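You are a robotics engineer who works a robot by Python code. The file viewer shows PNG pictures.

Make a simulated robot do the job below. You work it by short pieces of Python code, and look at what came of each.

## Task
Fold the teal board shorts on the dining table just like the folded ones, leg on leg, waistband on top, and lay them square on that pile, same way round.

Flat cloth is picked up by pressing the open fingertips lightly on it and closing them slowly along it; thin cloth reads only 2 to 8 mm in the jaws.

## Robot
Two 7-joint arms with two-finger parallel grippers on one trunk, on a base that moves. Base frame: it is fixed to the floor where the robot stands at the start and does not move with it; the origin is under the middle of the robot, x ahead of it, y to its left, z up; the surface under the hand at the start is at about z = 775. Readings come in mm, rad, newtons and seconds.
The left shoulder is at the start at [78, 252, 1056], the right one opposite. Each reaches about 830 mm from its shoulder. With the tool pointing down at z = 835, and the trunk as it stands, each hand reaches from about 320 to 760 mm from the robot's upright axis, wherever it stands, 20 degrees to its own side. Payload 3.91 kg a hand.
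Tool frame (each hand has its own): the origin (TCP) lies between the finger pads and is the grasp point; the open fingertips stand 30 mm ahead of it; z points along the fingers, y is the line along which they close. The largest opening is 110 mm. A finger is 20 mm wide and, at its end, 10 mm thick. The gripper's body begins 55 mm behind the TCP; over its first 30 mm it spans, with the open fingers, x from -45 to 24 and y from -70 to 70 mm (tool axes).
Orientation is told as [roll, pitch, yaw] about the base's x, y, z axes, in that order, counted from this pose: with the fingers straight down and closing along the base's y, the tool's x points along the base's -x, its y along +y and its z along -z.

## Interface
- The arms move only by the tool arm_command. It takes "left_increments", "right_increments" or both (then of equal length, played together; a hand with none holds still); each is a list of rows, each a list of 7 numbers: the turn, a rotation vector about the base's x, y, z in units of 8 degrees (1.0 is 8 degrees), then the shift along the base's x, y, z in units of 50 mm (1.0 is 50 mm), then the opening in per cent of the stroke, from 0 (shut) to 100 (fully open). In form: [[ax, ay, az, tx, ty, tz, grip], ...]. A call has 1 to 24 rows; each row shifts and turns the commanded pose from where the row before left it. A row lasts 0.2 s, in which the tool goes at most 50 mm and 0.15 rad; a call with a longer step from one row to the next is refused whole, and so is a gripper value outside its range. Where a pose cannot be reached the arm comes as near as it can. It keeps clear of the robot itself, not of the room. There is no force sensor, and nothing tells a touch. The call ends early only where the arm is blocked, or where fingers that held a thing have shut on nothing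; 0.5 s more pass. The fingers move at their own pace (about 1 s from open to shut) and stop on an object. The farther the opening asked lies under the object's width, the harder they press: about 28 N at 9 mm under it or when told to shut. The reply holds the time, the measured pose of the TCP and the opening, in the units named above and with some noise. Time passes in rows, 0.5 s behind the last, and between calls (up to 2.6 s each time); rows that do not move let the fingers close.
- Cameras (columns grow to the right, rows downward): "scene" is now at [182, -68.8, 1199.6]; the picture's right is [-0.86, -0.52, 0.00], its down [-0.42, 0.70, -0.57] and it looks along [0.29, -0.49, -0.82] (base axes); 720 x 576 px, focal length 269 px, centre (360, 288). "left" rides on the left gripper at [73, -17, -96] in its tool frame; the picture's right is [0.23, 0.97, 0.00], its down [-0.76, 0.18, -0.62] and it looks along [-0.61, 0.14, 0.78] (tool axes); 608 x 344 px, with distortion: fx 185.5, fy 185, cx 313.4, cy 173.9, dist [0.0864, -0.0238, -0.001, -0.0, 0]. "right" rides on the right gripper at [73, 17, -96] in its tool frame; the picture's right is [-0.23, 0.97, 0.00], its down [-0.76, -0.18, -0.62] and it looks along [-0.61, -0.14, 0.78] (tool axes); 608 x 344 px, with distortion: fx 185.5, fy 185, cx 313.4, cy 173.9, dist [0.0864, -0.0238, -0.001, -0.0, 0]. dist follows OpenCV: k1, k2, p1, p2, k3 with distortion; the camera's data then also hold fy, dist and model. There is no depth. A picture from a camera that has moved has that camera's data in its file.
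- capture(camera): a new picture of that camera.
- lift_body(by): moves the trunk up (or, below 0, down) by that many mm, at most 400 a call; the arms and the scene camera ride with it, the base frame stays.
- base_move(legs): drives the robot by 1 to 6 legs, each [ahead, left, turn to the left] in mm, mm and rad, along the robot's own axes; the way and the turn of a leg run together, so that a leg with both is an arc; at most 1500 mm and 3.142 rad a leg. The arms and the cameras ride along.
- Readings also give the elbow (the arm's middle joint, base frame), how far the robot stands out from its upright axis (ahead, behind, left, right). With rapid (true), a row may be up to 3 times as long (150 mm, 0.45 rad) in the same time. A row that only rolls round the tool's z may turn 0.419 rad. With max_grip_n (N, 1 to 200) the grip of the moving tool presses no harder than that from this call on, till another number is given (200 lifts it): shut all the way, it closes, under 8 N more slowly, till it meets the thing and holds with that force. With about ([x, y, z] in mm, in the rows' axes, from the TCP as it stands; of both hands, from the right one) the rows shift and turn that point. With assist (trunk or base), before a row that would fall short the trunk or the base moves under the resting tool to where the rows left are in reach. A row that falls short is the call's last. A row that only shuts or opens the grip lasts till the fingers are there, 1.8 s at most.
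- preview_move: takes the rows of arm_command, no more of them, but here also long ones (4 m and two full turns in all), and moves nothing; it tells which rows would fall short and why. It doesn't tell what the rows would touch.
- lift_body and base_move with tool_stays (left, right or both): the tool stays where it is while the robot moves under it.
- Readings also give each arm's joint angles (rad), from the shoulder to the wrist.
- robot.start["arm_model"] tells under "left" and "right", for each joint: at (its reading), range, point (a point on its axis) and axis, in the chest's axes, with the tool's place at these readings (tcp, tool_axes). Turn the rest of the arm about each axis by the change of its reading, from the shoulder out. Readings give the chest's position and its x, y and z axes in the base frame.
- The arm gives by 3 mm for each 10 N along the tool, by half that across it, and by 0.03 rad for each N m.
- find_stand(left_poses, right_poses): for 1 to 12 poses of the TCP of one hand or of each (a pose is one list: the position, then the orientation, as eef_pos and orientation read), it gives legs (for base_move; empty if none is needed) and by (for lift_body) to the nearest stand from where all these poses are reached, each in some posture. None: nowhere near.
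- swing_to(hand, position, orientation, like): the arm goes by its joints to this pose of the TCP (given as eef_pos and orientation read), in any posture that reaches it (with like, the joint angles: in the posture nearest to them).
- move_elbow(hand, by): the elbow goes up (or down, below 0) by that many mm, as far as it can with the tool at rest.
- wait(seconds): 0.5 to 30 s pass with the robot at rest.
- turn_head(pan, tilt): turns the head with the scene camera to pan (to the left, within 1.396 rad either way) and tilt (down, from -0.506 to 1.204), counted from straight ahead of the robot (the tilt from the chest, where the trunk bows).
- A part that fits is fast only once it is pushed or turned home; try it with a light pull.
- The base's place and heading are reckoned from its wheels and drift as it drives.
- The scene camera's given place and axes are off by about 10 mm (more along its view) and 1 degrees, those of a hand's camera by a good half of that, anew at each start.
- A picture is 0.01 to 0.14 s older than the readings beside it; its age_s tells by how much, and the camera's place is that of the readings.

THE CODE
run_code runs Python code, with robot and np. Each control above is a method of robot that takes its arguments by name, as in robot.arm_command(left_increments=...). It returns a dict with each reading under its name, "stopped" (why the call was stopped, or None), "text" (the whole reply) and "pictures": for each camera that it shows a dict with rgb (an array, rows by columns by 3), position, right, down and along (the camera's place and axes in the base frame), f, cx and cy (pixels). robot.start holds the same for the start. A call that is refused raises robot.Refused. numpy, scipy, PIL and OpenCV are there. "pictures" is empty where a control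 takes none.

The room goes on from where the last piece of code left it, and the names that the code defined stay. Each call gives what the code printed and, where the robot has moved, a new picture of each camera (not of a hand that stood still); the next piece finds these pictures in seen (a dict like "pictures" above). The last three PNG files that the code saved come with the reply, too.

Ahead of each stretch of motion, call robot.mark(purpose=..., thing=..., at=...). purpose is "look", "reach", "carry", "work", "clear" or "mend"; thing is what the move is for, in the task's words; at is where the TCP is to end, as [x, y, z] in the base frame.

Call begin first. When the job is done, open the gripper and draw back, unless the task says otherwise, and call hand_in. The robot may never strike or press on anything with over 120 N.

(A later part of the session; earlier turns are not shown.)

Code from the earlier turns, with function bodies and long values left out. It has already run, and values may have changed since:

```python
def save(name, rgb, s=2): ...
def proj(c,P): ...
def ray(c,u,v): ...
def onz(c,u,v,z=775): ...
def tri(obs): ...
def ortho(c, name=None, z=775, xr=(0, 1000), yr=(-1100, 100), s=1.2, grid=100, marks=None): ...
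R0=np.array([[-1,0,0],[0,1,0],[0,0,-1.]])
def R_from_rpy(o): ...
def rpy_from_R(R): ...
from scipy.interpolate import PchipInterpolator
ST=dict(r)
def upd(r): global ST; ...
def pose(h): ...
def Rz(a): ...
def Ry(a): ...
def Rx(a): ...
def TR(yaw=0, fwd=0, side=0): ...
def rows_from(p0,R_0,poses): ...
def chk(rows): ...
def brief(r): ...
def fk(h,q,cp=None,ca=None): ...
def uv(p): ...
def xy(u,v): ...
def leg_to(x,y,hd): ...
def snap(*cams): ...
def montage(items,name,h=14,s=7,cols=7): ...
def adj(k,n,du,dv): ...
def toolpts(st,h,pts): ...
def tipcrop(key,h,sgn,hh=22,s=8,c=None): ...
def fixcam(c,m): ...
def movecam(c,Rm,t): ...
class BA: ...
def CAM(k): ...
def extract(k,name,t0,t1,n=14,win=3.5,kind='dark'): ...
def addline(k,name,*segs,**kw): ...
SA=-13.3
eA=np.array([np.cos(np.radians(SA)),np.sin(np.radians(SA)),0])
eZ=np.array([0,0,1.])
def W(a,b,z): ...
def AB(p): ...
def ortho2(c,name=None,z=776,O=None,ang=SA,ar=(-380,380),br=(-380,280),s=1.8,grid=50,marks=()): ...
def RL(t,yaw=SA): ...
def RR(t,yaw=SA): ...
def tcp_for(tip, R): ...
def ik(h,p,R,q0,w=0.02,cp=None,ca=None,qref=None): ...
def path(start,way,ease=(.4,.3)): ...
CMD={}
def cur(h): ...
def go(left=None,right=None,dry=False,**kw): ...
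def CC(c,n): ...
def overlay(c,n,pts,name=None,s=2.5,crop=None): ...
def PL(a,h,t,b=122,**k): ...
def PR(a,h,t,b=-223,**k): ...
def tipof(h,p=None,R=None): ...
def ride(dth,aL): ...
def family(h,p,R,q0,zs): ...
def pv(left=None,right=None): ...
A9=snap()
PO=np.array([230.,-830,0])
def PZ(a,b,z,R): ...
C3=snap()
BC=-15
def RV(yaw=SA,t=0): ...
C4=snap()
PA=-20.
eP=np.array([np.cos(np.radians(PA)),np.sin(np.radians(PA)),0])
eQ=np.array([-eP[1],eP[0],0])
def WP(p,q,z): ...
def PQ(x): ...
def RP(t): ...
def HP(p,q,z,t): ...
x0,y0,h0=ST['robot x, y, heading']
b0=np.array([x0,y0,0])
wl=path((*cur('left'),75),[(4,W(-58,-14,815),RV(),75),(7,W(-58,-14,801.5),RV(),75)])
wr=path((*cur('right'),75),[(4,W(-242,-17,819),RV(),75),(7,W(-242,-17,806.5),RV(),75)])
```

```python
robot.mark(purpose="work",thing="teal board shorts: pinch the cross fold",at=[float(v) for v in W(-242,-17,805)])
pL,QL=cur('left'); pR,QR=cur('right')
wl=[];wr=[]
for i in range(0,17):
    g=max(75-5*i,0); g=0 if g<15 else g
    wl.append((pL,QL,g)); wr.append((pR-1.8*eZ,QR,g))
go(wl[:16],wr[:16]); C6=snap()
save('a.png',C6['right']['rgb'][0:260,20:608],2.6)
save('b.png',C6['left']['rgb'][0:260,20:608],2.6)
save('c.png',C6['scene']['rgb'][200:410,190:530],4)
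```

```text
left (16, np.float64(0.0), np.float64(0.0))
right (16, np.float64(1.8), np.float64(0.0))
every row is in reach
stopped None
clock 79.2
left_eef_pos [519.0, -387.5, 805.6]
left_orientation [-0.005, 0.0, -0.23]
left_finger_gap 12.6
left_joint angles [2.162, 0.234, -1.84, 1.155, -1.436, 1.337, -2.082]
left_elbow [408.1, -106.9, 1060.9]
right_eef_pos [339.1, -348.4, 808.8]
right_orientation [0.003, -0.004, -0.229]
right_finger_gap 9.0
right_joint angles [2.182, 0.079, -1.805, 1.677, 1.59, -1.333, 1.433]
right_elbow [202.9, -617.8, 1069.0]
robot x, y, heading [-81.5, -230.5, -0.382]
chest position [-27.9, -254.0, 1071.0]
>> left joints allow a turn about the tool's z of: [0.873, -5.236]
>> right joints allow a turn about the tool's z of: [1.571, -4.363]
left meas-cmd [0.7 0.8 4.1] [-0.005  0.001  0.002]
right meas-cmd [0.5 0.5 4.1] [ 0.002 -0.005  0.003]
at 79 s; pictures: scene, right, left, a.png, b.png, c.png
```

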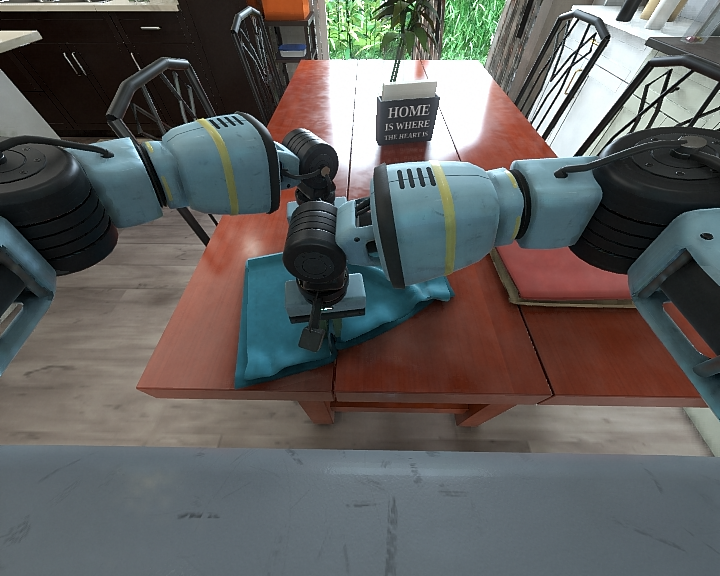

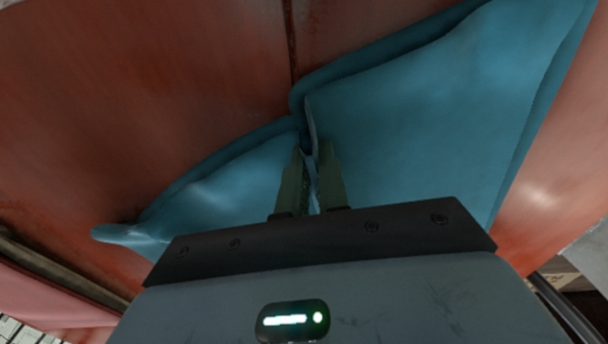

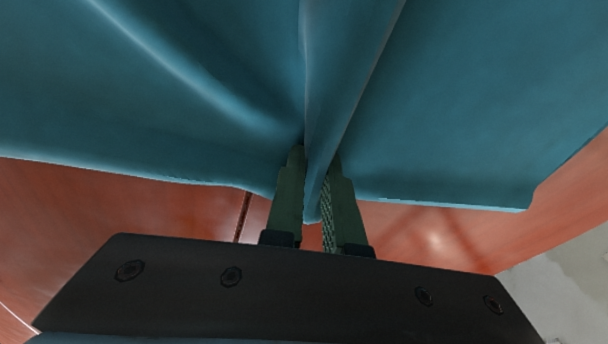

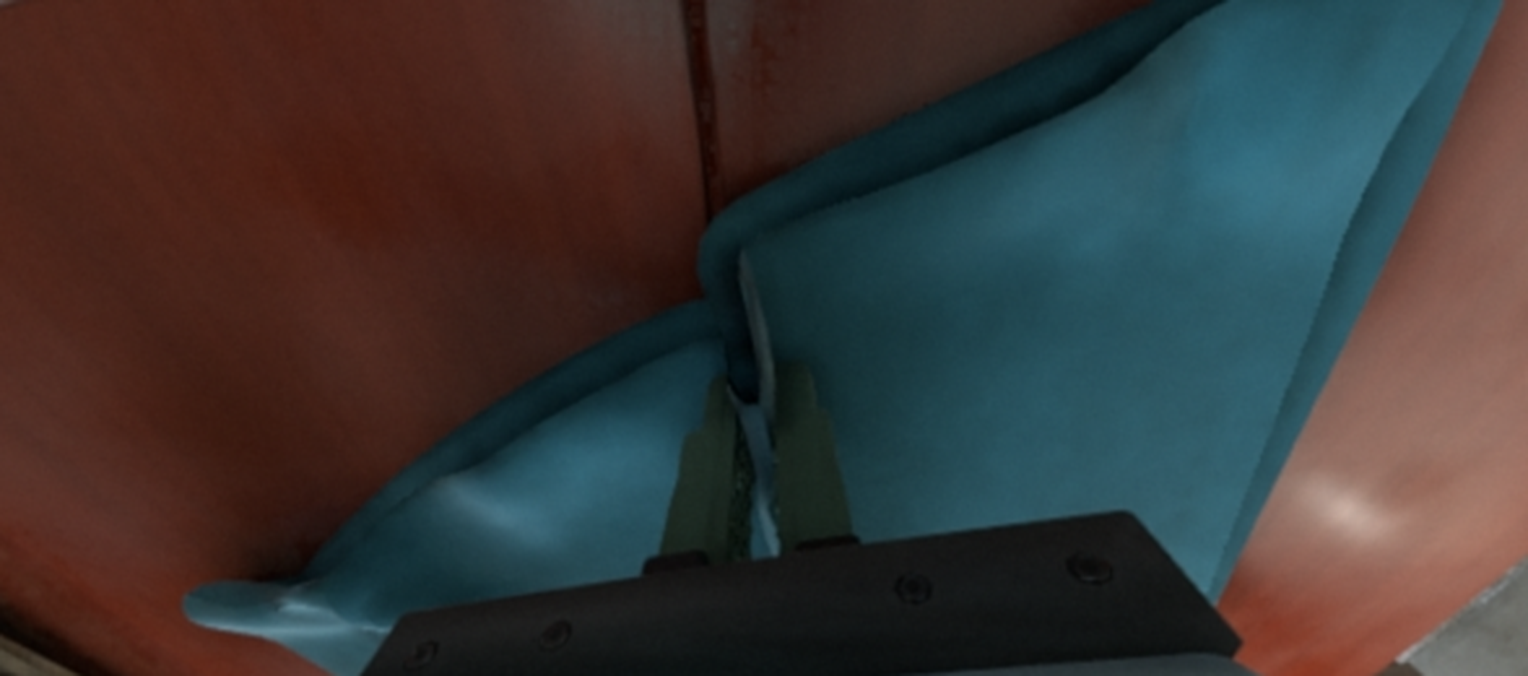

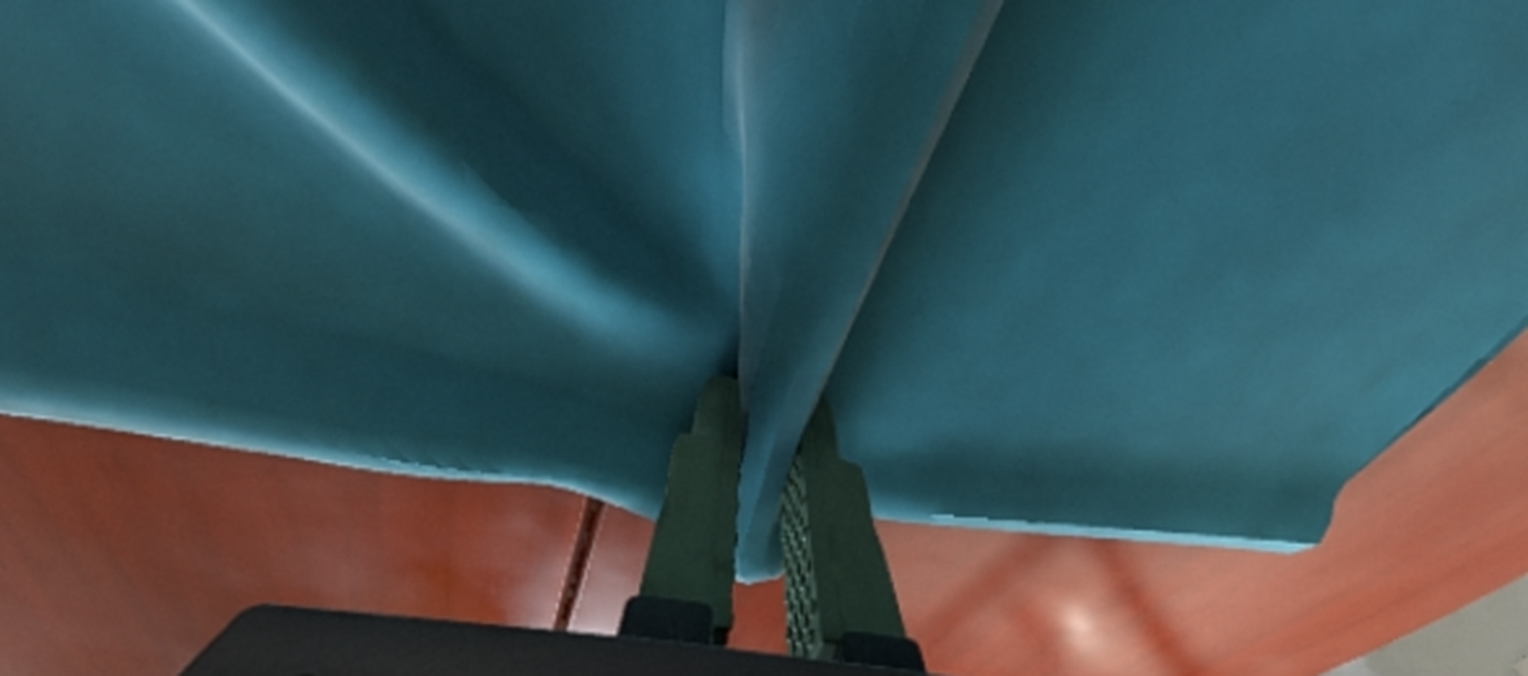

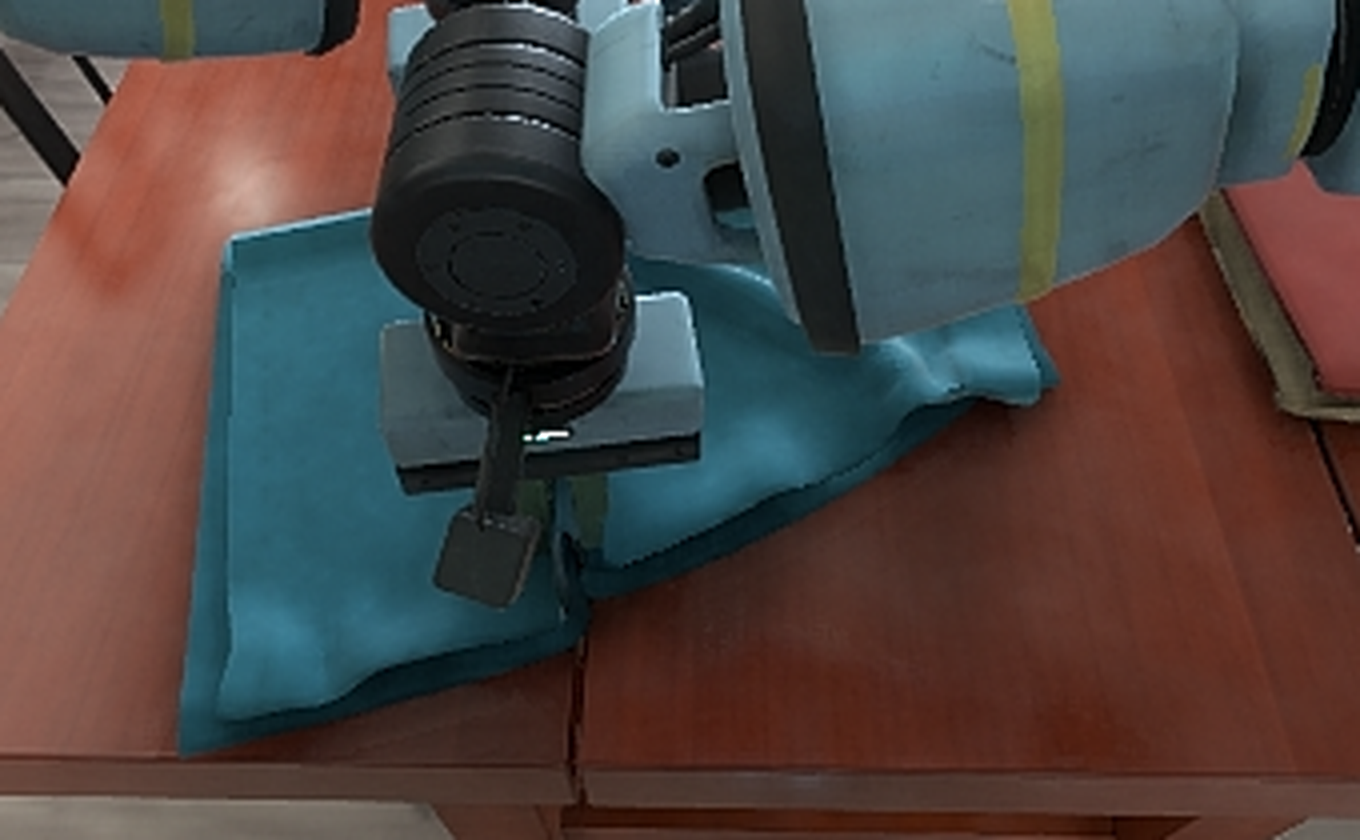

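```python
robot.mark(purpose="carry",thing="teal board shorts: lift by the cross fold and take to the pile",at=[float(v) for v in HP(22,-92,822,66)[0]])
pL,QL=cur('left'); pR,QR=cur('right')
wl=path((pL,QL,0),[(8,pL+[0,0,115]+10*eA,QL,0)],ease=(.3,.6)); wr=path((pR,QR,0),[(8,pR+[0,0,115]+10*eA,QR,0)],ease=(.3,.6))
go(wl,wr); C7=snap()
save('a.png',C7['right']['rgb'][0:260,20:608],2.6)
save('c.png',C7['scene']['rgb'][200:410,190:530],4)
```

```text
left (8, np.float64(18.4), np.float64(0.0))
right (8, np.float64(18.4), np.float64(0.0))
every row is in reach
stopped None
clock 81.2
left_eef_pos [527.4, -390.0, 917.3]
left_orientation [-0.003, 0.0, -0.227]
left_finger_gap 11.7
left_joint angles [2.328, 0.227, -1.775, 1.114, -1.328, 1.51, -2.122]
left_elbow [402.7, -108.1, 1118.1]
right_eef_pos [348.6, -351.6, 920.5]
right_orientation [0.004, 0.004, -0.234]
right_finger_gap 8.2
right_joint angles [2.339, 0.096, -1.648, 1.644, 1.773, -1.496, 1.381]
right_elbow [194.9, -620.1, 1126.1]
robot x, y, heading [-81.5, -230.5, -0.382]
chest position [-27.2, -254.4, 1071.4]
>> left joints allow a turn about the tool's z of: [0.873, -5.411]
>> right joints allow a turn about the tool's z of: [1.92, -4.363]
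left meas-cmd [-0.7  0.6  0.8] [-0.003  0.001  0.005]
right meas-cmd [ 0.3 -0.4  0.8] [ 0.005  0.003 -0.002]
at 82 s; pictures: scene, right, left, a.png, c.png
```

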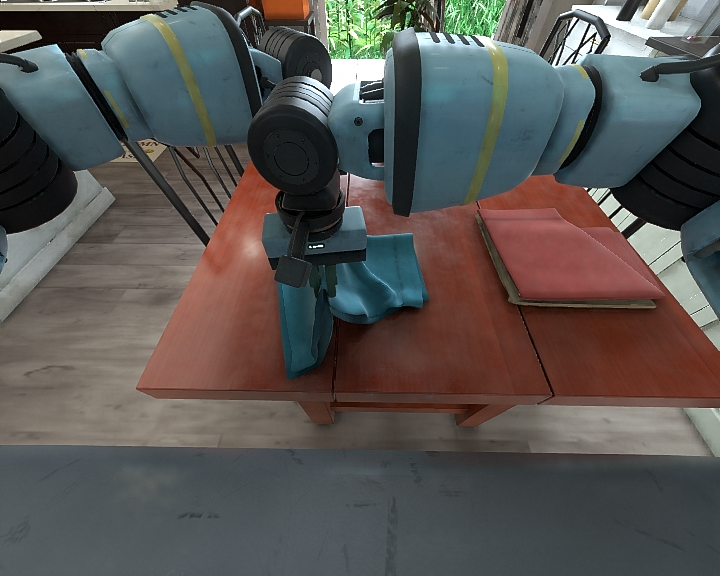

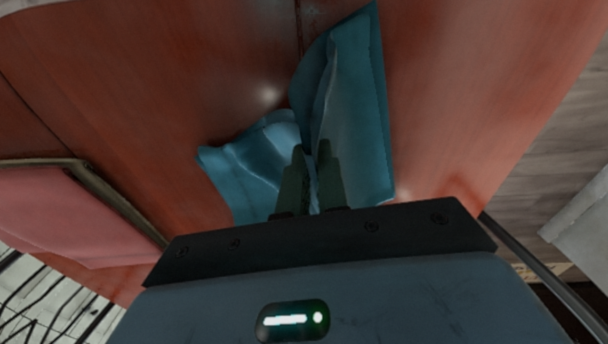

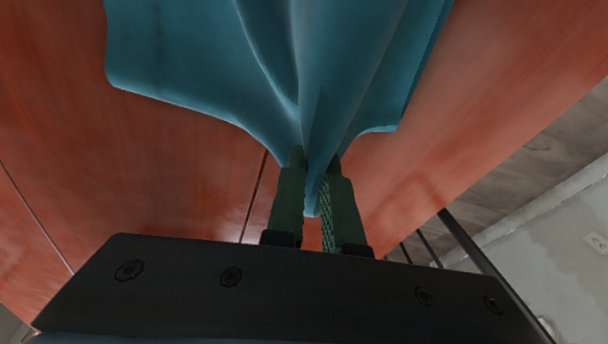

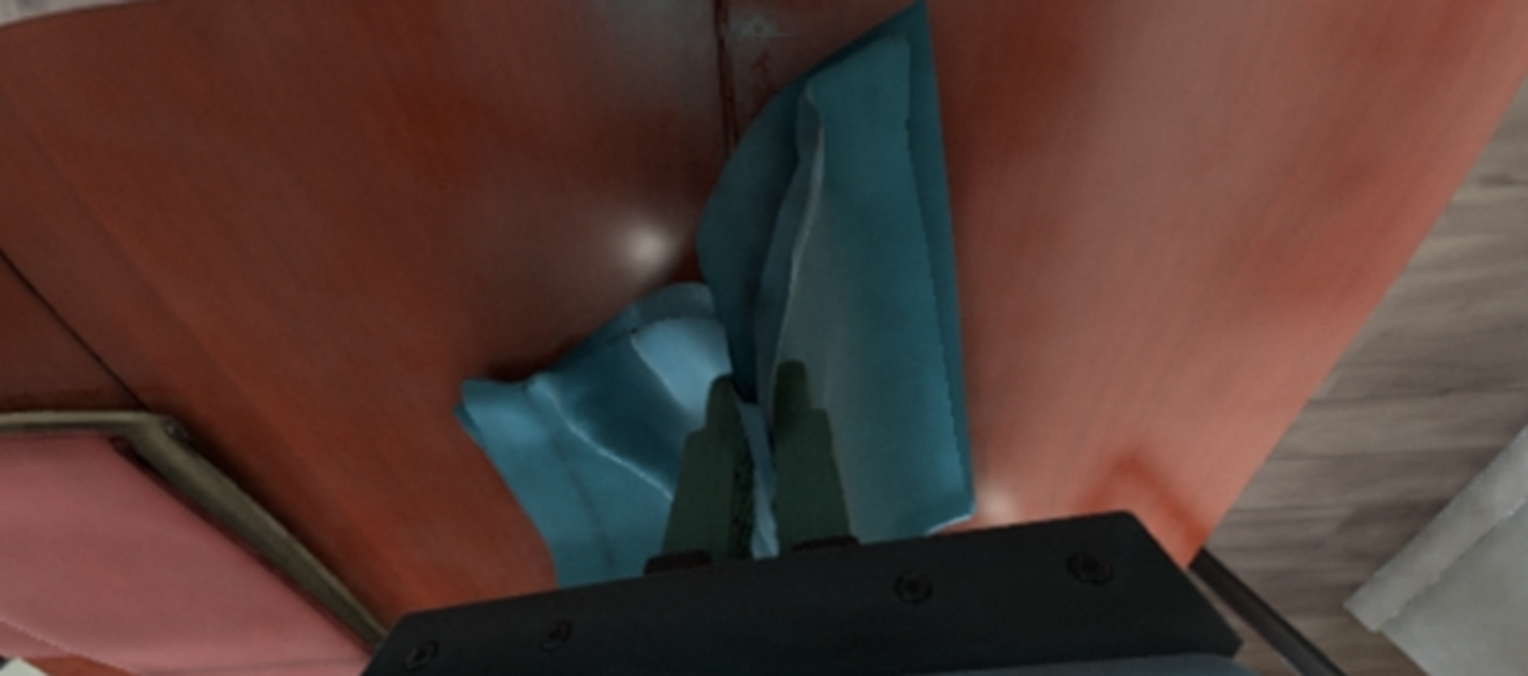

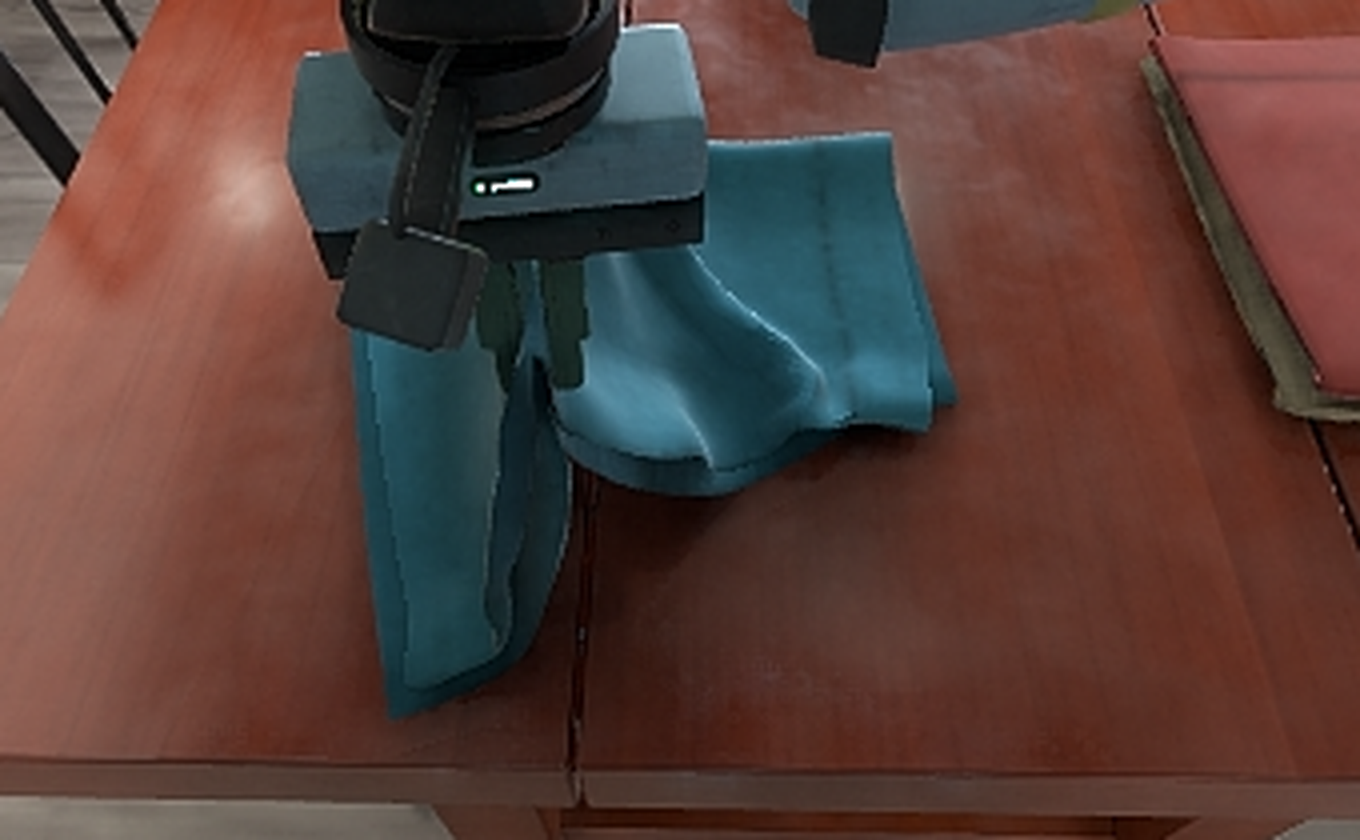

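```python
pL,QL=cur('left'); pR,QR=cur('right')
tL_=pL+QL@[0,0,30.]; tR_=pR+QR@[0,0,30.]; M0=(tL_+tR_)/2; dL=tL_-M0
x0,y0,h0=ST['robot x, y, heading']; hd=np.degrees(h0); fw=np.array([np.cos(h0),np.sin(h0),0])
M1=np.array([x0,y0,0])+680*fw+1082*eZ; dpsi=(hd+90)-SA; print(dpsi,M0,M1,dL)
N=22; ts=[0,7,14,N]
fM=PchipInterpolator(ts,np.array([M0,M0+[0,0,125]+15*eA,0.4*M0*[1,1,0]+0.6*M1*[1,1,0]+1072*eZ,M1]),axis=0)
fP=PchipInterpolator([0,3,7,14,N-1,N],[0,0,8,48,dpsi-1.2,dpsi]); fT=PchipInterpolator([0,10,N],[0,0,15])
wl=[];wr=[]
for i in range(1,N+1):
    ps=float(fP(i)); R=Rz(SA+ps-90)@Ry(-float(fT(i)))@Rz(90)@R0; d=Rz(ps)@dL
    wl.append((fM(i)+d-R@[0,0,30.],R,0)); wr.append((fM(i)-d-R@[0,0,30.],R,0))
r=go(wl,wr); C8=snap()
```

```text
81.41301222600255 [ 438.189 -370.877  888.1  ] [ 549.486 -483.988 1082.   ] [ 89.878 -19.705  -1.6  ]
left (22, np.float64(22.1), np.float64(0.117))
right (22, np.float64(26.3), np.float64(0.117))
left hand would fall short: row 13 (row 13: the arm is stretched; short by 5.0 mm and 0.052 rad; another posture of the arm reaches the last pose; with assist the robot looks for a place from which the rows are in reach)
at 84 s; pictures: scene
```

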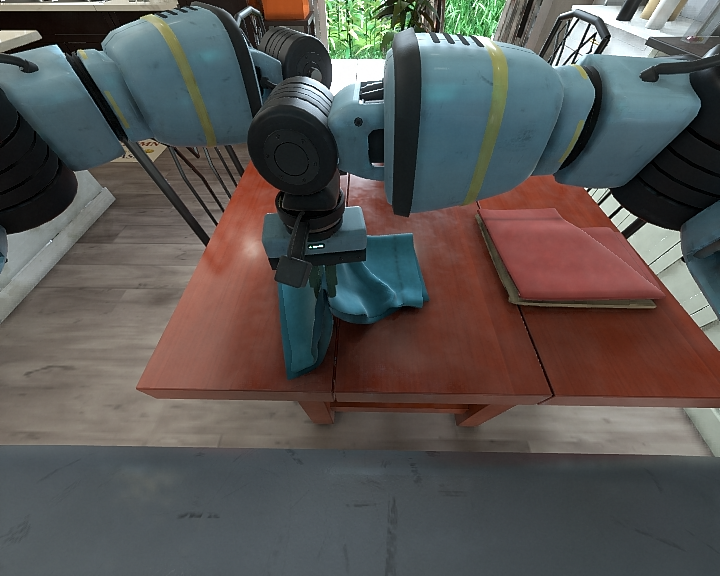

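```python
M1=np.array([x0,y0,0])+650*fw+1082*eZ
fM=PchipInterpolator(ts,np.array([M0,M0+[0,0,125]+8*eA,0.68*M0*[1,1,0]+0.32*M1*[1,1,0]+1072*eZ,M1]),axis=0)
wl=[];wr=[]
for i in range(1,N+1):
    ps=float(fP(i)); R=Rz(SA+ps-90)@Ry(-float(fT(i)))@Rz(90)@R0; d=Rz(ps)@dL
    wl.append((fM(i)+d-R@[0,0,30.],R,0)); wr.append((fM(i)-d-R@[0,0,30.],R,0))
r=go(wl,wr); C8=snap()
```

```text
left (22, np.float64(22.1), np.float64(0.117))
right (22, np.float64(22.1), np.float64(0.117))
every row is in reach
stopped None
clock 88.7
left_eef_pos [548.0, -383.9, 1109.7]
left_orientation [-0.257, -0.002, 1.188]
left_finger_gap 9.4
left_joint angles [2.67, 0.211, -1.794, 1.023, -1.258, 1.578, -0.784]
left_elbow [365.8, -99.0, 1222.0]
right_eef_pos [482.4, -556.1, 1112.4]
right_orientation [-0.262, 0.0, 1.19]
right_finger_gap 7.8
right_joint angles [2.532, 0.183, -1.504, 0.969, 1.63, -1.719, -0.782]
right_elbow [165.0, -639.1, 1190.1]
robot x, y, heading [-81.5, -230.5, -0.382]
chest position [-27.1, -254.3, 1070.2]
>> left joints allow a turn about the tool's z of: [2.094, -4.014]
>> right joints allow a turn about the tool's z of: [3.84, -2.094]
left meas-cmd [0.7 0.1 0.3] [ 0.004  0.004 -0.001]
right meas-cmd [ 0.9 -0.3 -0.2] [-0.    -0.     0.001]
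at 89 s; pictures: scene, right, left
```

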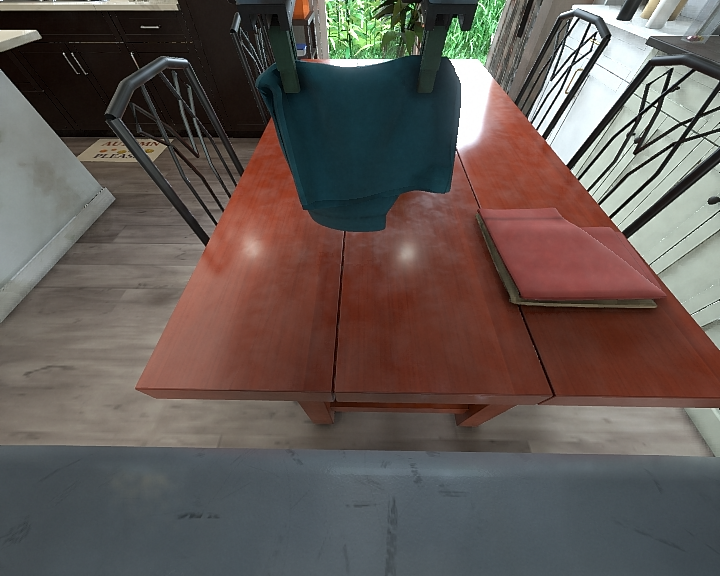

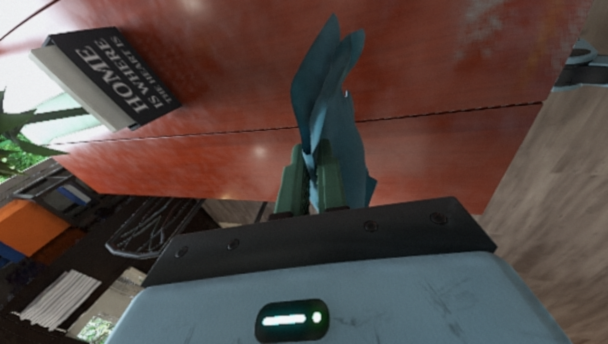

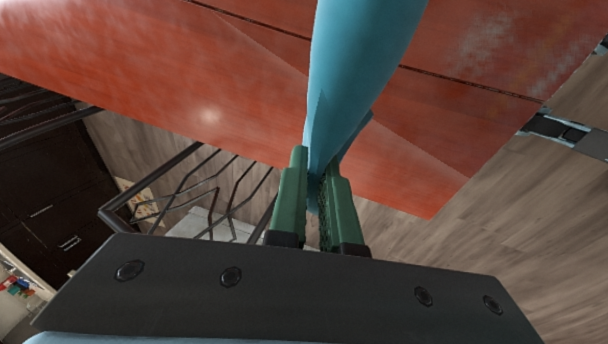

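```python
c=CC(A9['scene'],'scene')
for px in[(645,330),(690,392),(718,425)]: print('cabinet foot',uv(onz(c,*px,0)))
c=CC(C8['scene'],'scene')
def onplane(c,u,v,p0,n): d=ray(c,u,v); return c['position']+d*((p0-c['position'])@n)/(d@n)
for n,px in dict(waistL=(312,222),waistM=(350,231),waistR=(385,230),hemL=(303,209),hemR=(451,193),crL=(257,82),crR=(455,62)).items():
    x=onplane(c,*px,M1+5*fw,fw); print(n,round((x-M1)@np.array([-fw[1],fw[0],0])),round(x[2]))
save('a.png',C8['scene']['rgb'][0:260,220:500],5)
save('b.png',C8['right']['rgb'][0:230,220:440],5)
```

```text
cabinet foot [  676.959 -1615.421]
cabinet foot [  374.901 -1609.614]
cabinet foot [  244.197 -1623.618]
waistL 102 844
waistM 22 820
waistR -54 824
hemL 115 877
hemR -171 916
crL 143 1087
crR -123 1110
at 89 s; pictures: a.png, b.png
```

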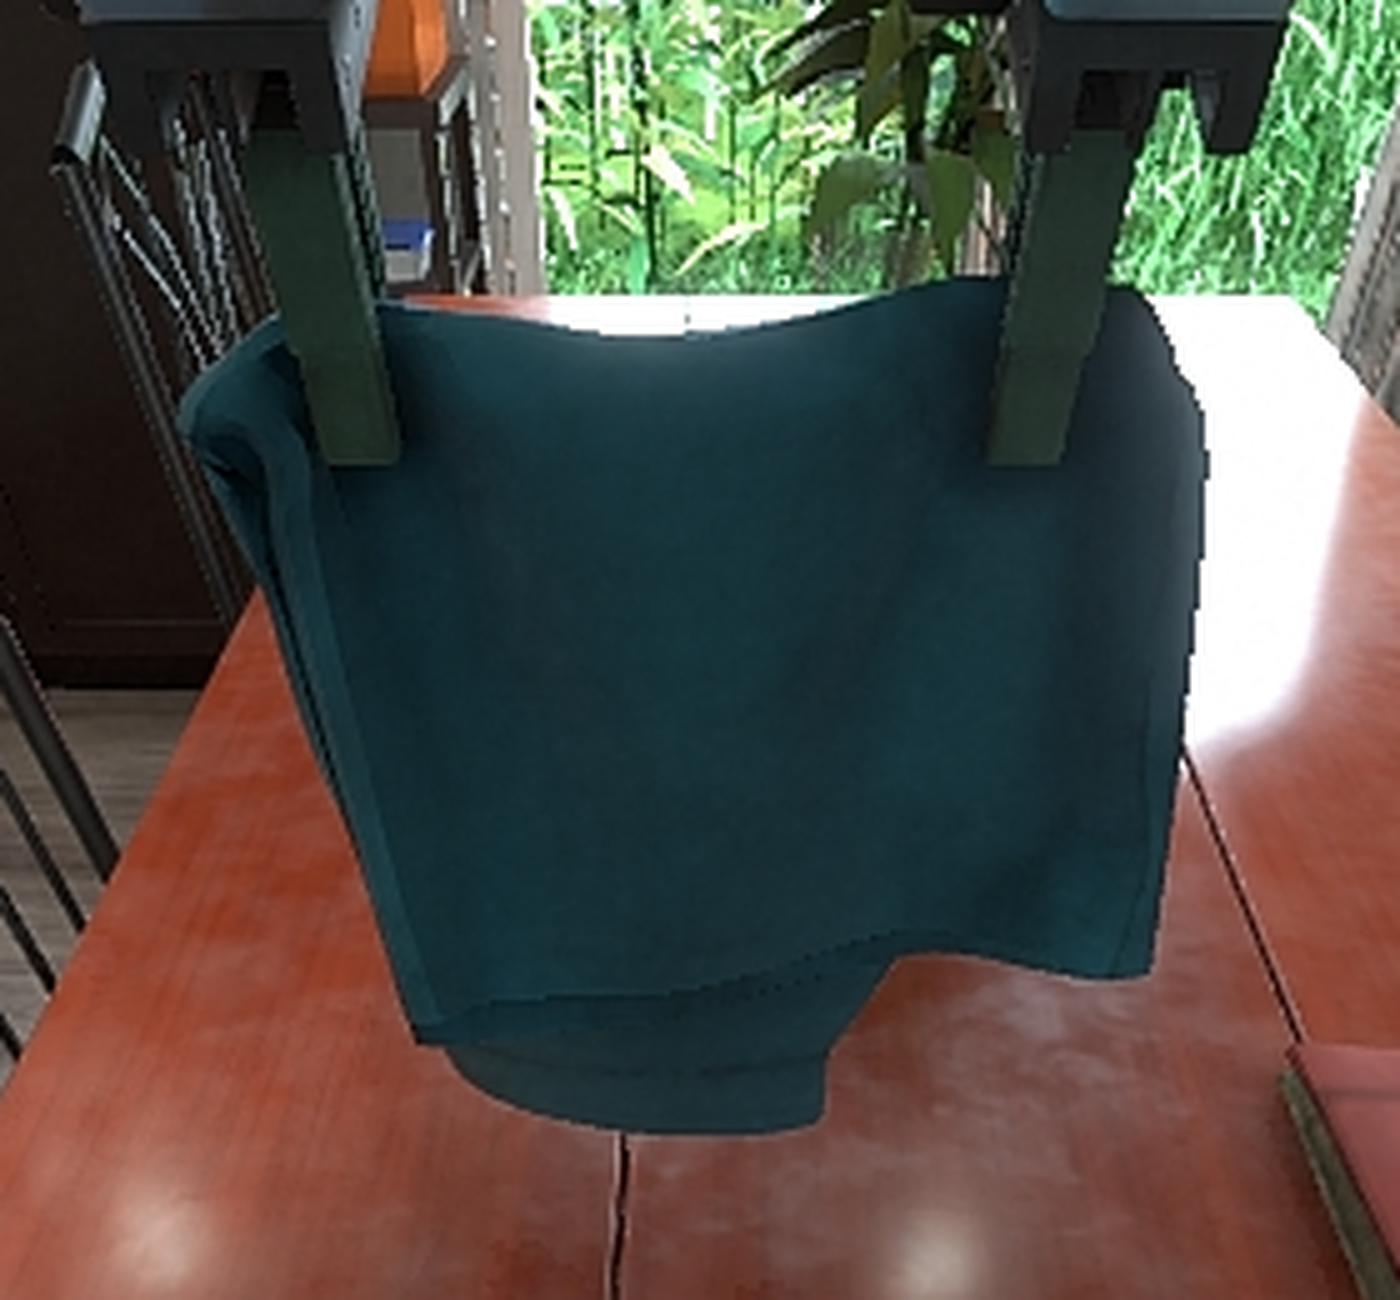

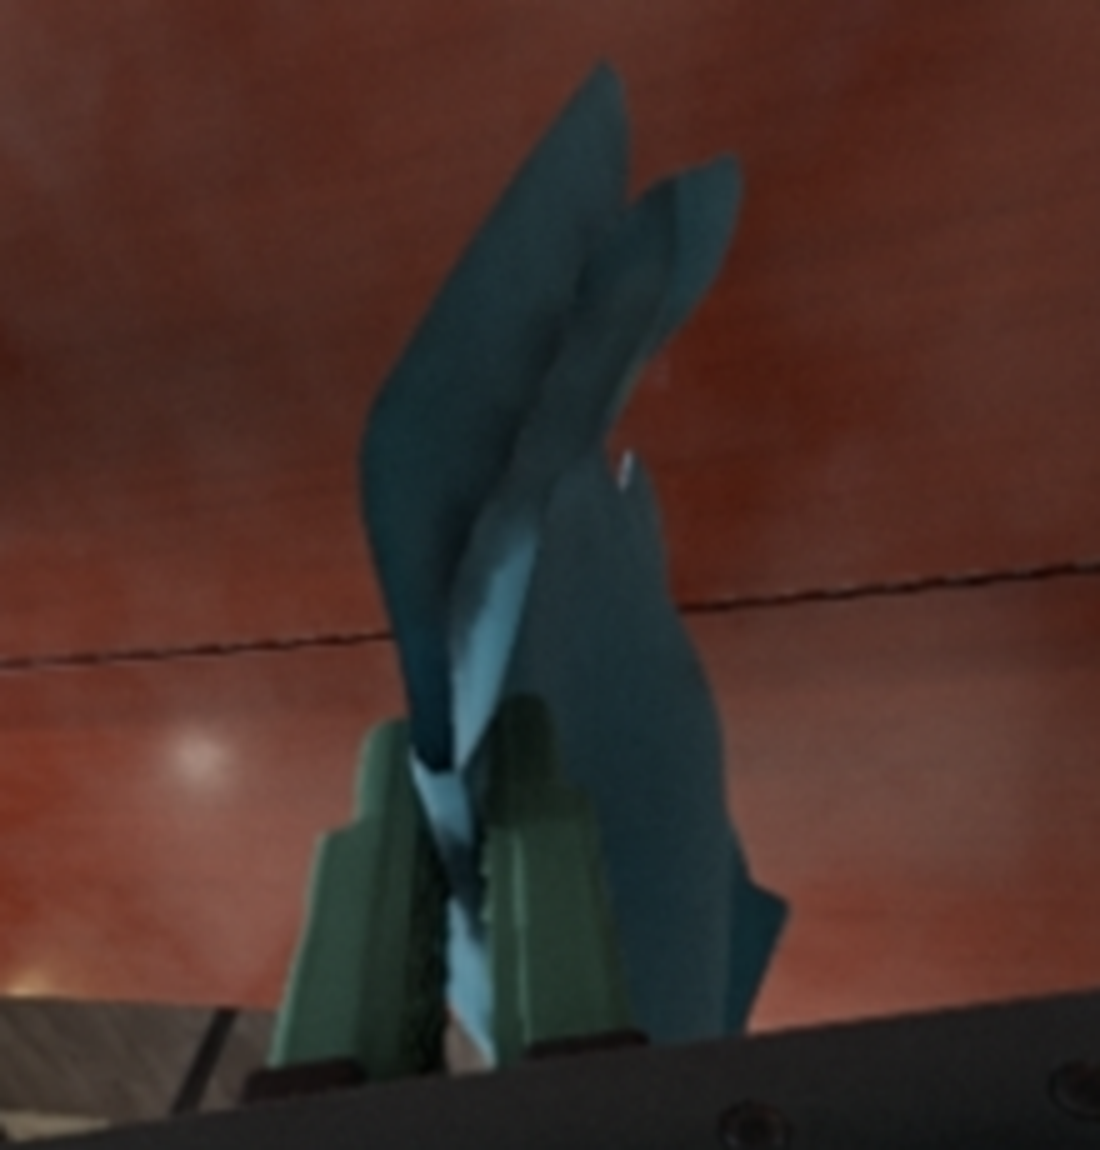

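```python
nb=WP(-500,0,0)
r=upd(robot.base_move(legs=[leg_to(nb[0],nb[1],np.radians(PA))])); brief(r); CMD.clear()
def tipc(h): p,R=pose(h); return p+R@[0,0,30.]
print(PQ(tipc('left')),PQ(tipc('right')))
D1=snap()
save('a.png',D1['scene']['rgb'][0:340,200:520],4)
ortho2(CC(D1['scene'],'scene'),'b.png',z=795,O=PO,ang=PA,ar=(-200,380),br=(-260,260),s=2)
ortho2(CC(D1['right'],'right'),'c.png',z=795,O=PO,ang=PA,ar=(-200,380),br=(-260,260),s=2)
```

```text
stopped None
clock 96.1
left_eef_pos [391.8, -792.5, 1109.8]
left_orientation [-0.265, -0.003, 1.211]
left_finger_gap 9.4
left_joint angles [2.672, 0.215, -1.794, 1.035, -1.264, 1.571, -0.778]
left_elbow [204.2, -508.9, 1223.0]
right_eef_pos [330.8, -966.3, 1112.5]
right_orientation [-0.262, 0.0, 1.213]
right_finger_gap 7.8
right_joint angles [2.532, 0.183, -1.504, 0.97, 1.63, -1.719, -0.78]
right_elbow [16.1, -1056.3, 1190.2]
robot x, y, heading [-235.3, -654.8, -0.361]
chest position [-185.5, -676.7, 1070.5]
[ 147.074   90.58  1080.847] [ 149.108  -93.672 1083.524]
at 96 s; pictures: scene, right, left, a.png, b.png, c.png
```

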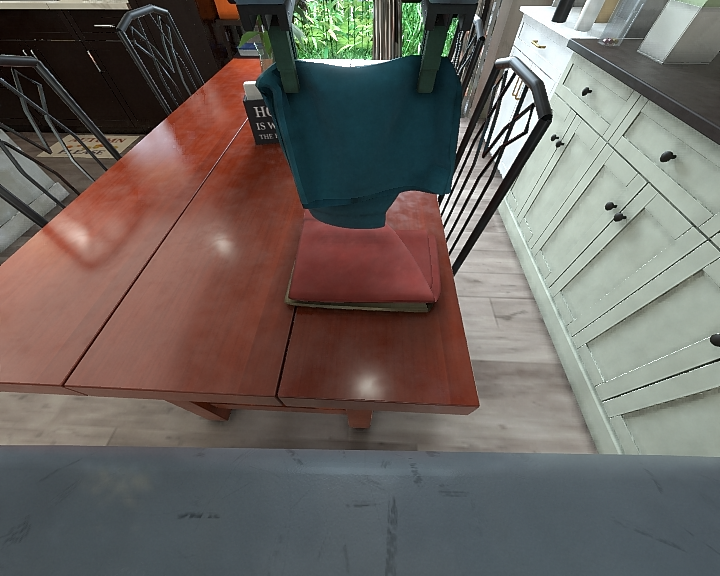

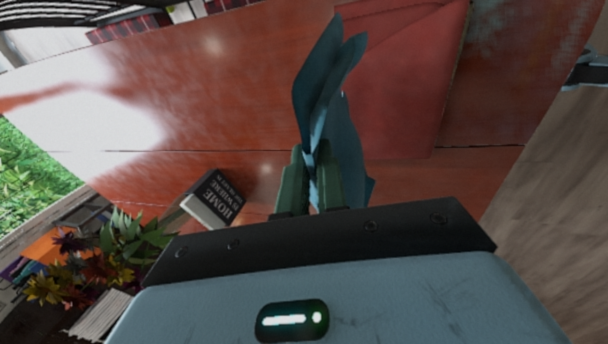

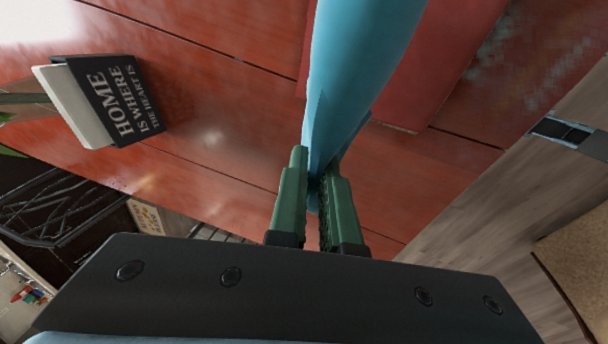

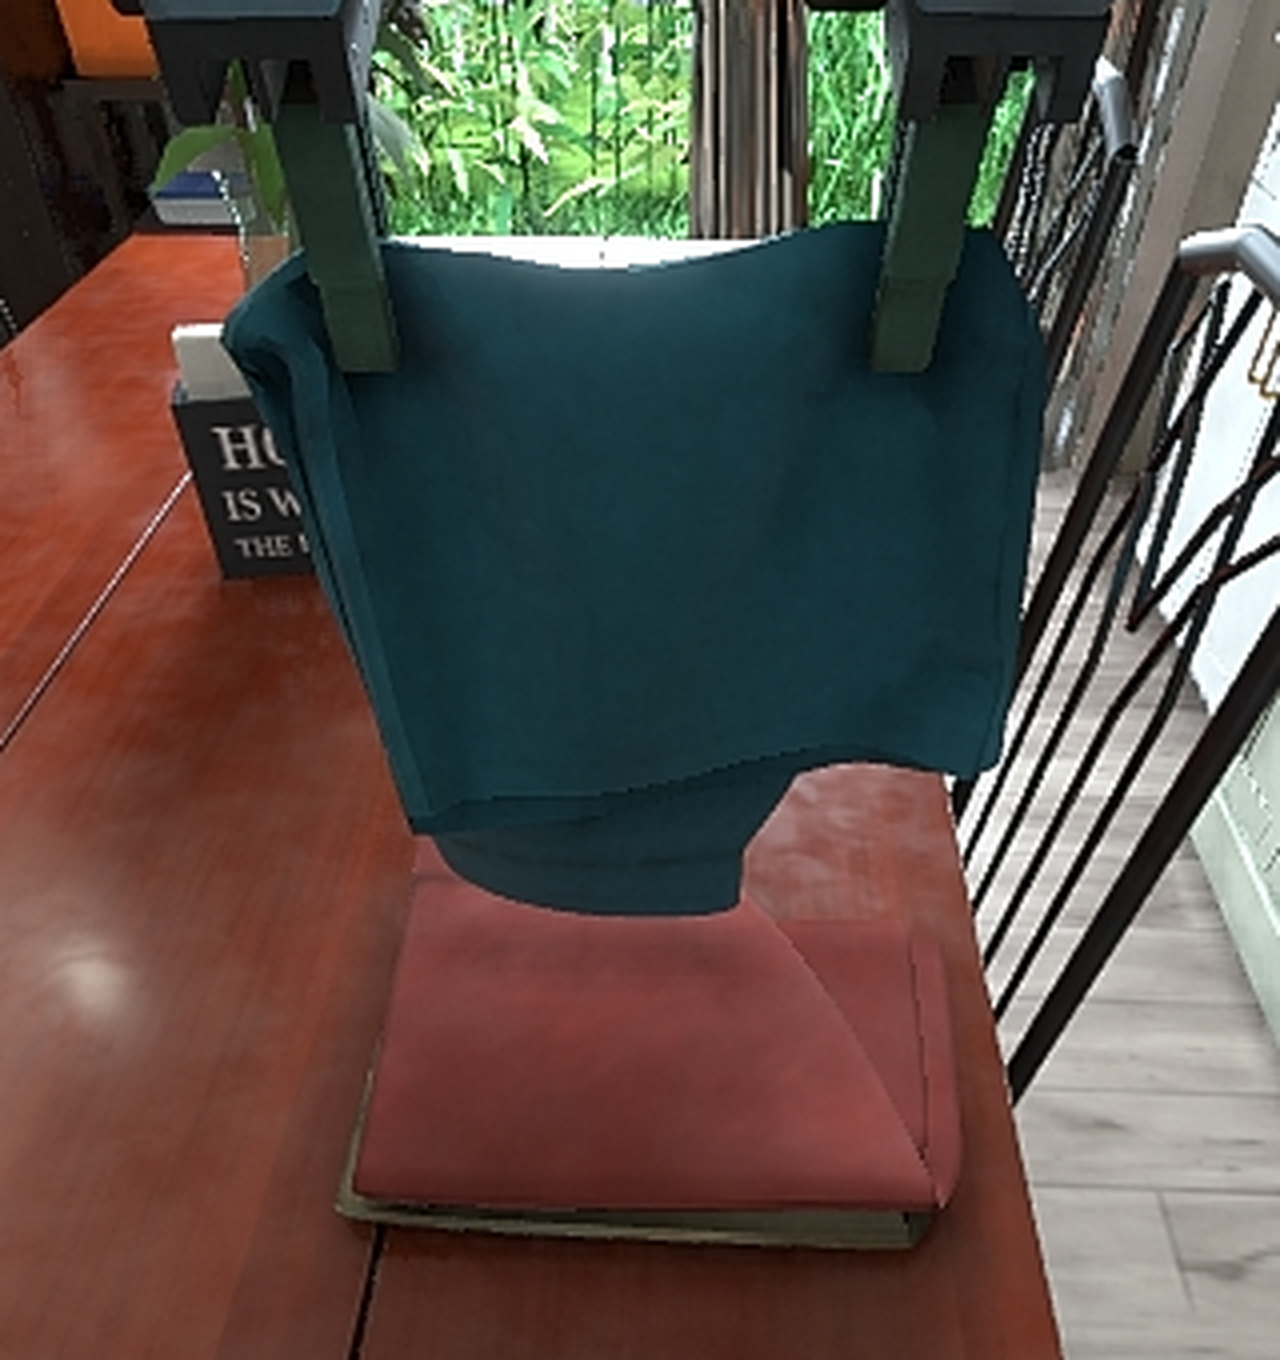

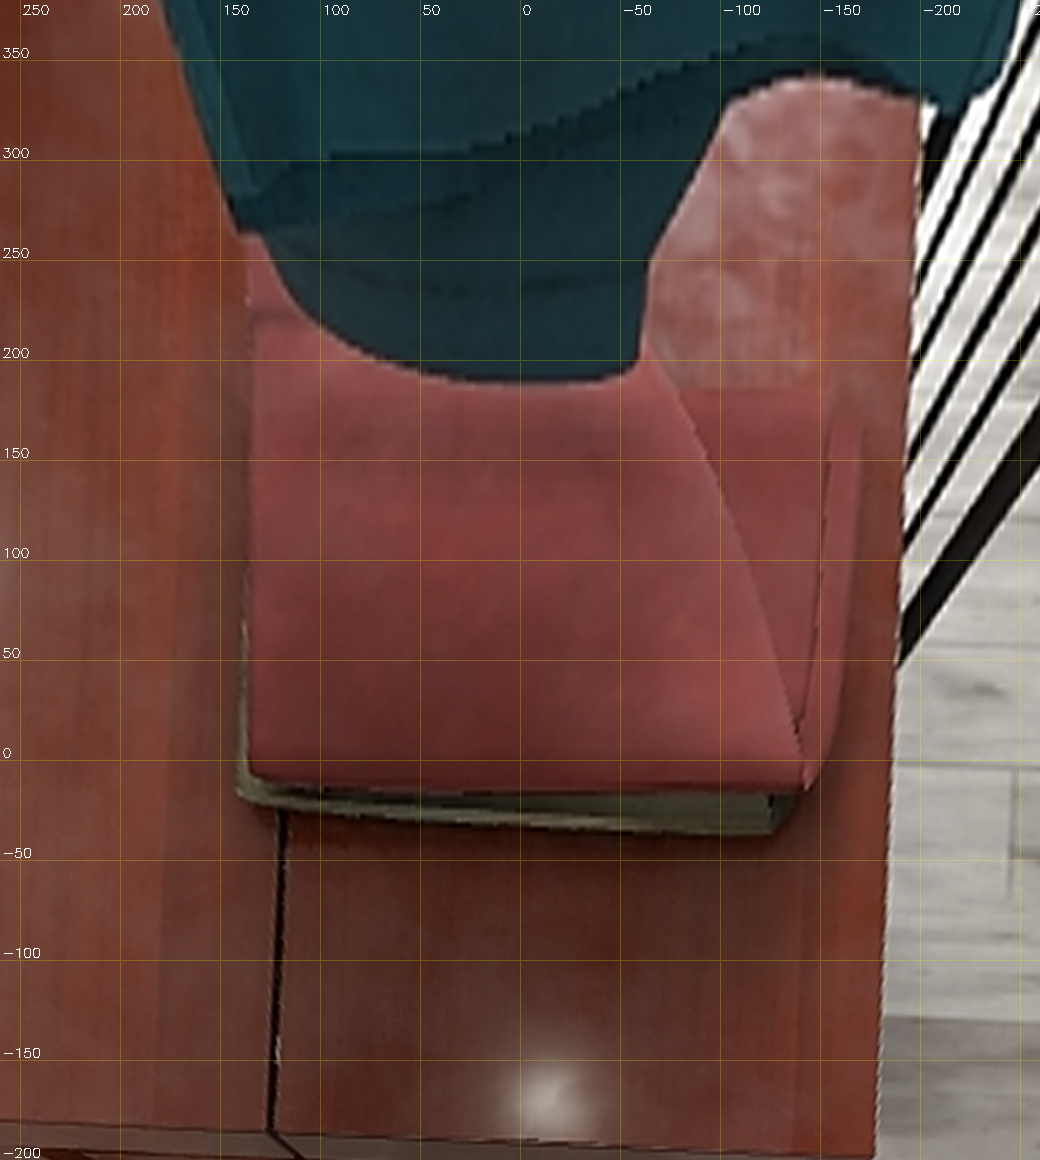

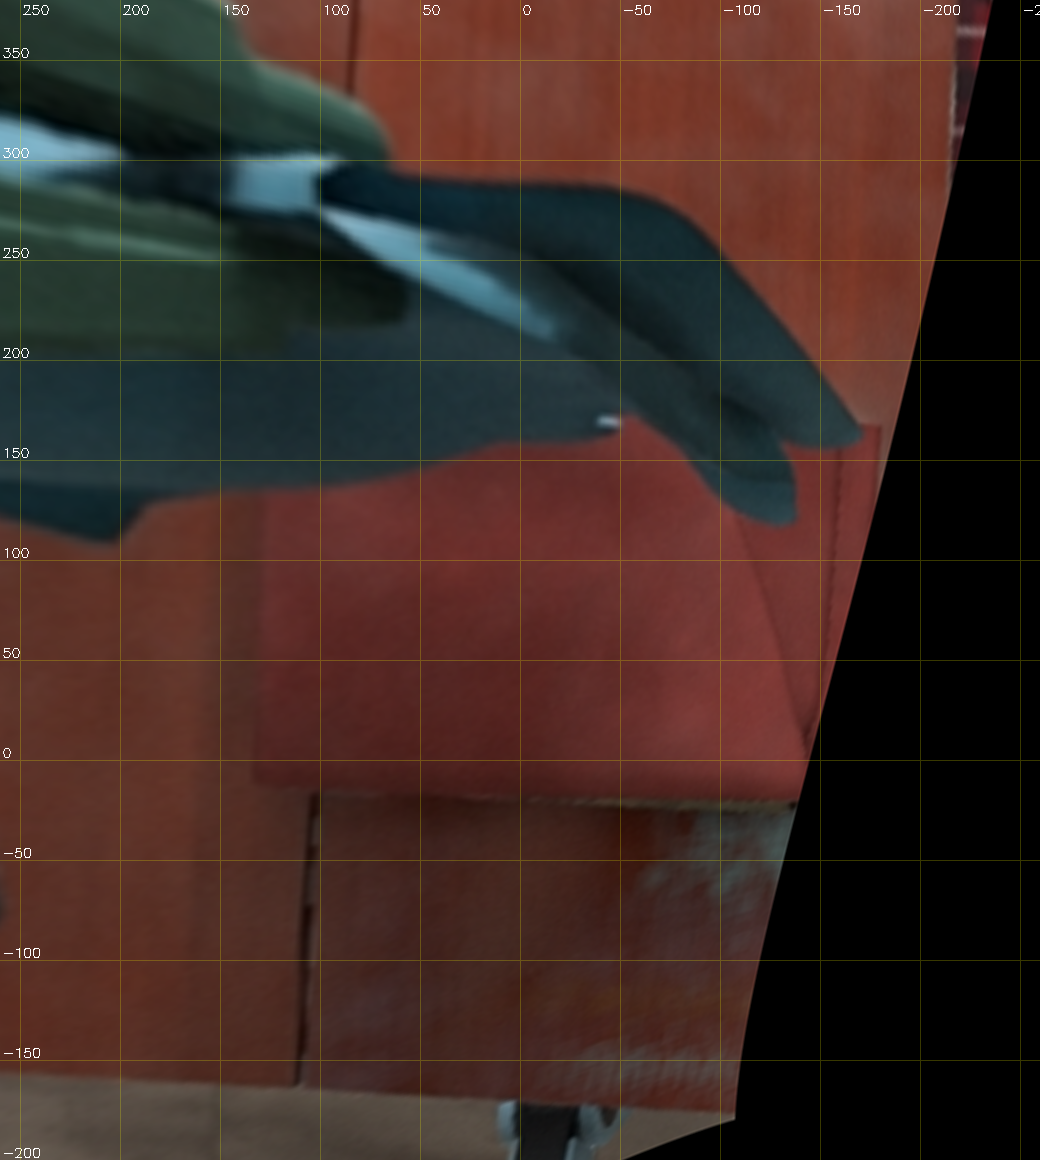

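```python
qL,qR=89,-97.5
def both(way,g0=0,**k):
    wl=path((*cur('left'),g0),[(i,*HP(p+.8,qL,z-2,t),g) for i,p,z,t,g in way],**k)
    wr=path((*cur('right'),g0),[(i,*HP(p-.8,qR,z+2,t),g) for i,p,z,t,g in way],**k)
    return wl,wr
wl,wr=both([(6,225,1078,32,0),(11,272,1060,42,0)])
go(wl,wr); D2=snap()
save('a.png',D2['scene']['rgb'][0:340,200:520],4)
ortho2(CC(D2['scene'],'scene'),'b.png',z=797,O=PO,ang=PA,ar=(-100,480),br=(-260,260),s=2)
ortho2(CC(D2['right'],'right'),'c.png',z=797,O=PO,ang=PA,ar=(-100,480),br=(-260,260),s=2)
```

```text
left (11, np.float64(14.3), np.float64(0.049))
right (11, np.float64(13.5), np.float64(0.049))
every row is in reach
stopped None
clock 101.1
left_eef_pos [498.2, -832.1, 1079.3]
left_orientation [-0.729, -0.002, 1.218]
left_finger_gap 6.6
left_joint angles [2.569, 0.175, -1.89, 0.967, -1.623, 1.108, -0.709]
left_elbow [217.1, -527.8, 1190.1]
right_eef_pos [432.9, -1007.2, 1083.7]
right_orientation [-0.733, 0.0, 1.227]
right_finger_gap 7.8
right_joint angles [2.442, 0.182, -1.6, 0.944, 1.29, -1.234, -0.771]
right_elbow [26.9, -1058.9, 1159.0]
robot x, y, heading [-235.1, -654.5, -0.361]
chest position [-185.1, -676.2, 1070.3]
>> left joints allow a turn about the tool's z of: [2.269, -3.665]
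>> right joints allow a turn about the tool's z of: [3.84, -2.269]
left meas-cmd [ 0.3  0.7 -1. ] [ 0.003  0.003 -0.004]
right meas-cmd [ 0.3  0.3 -0.6] [0.    0.    0.005]
at 101 s; pictures: scene, right, left, a.png, b.png, c.png
```

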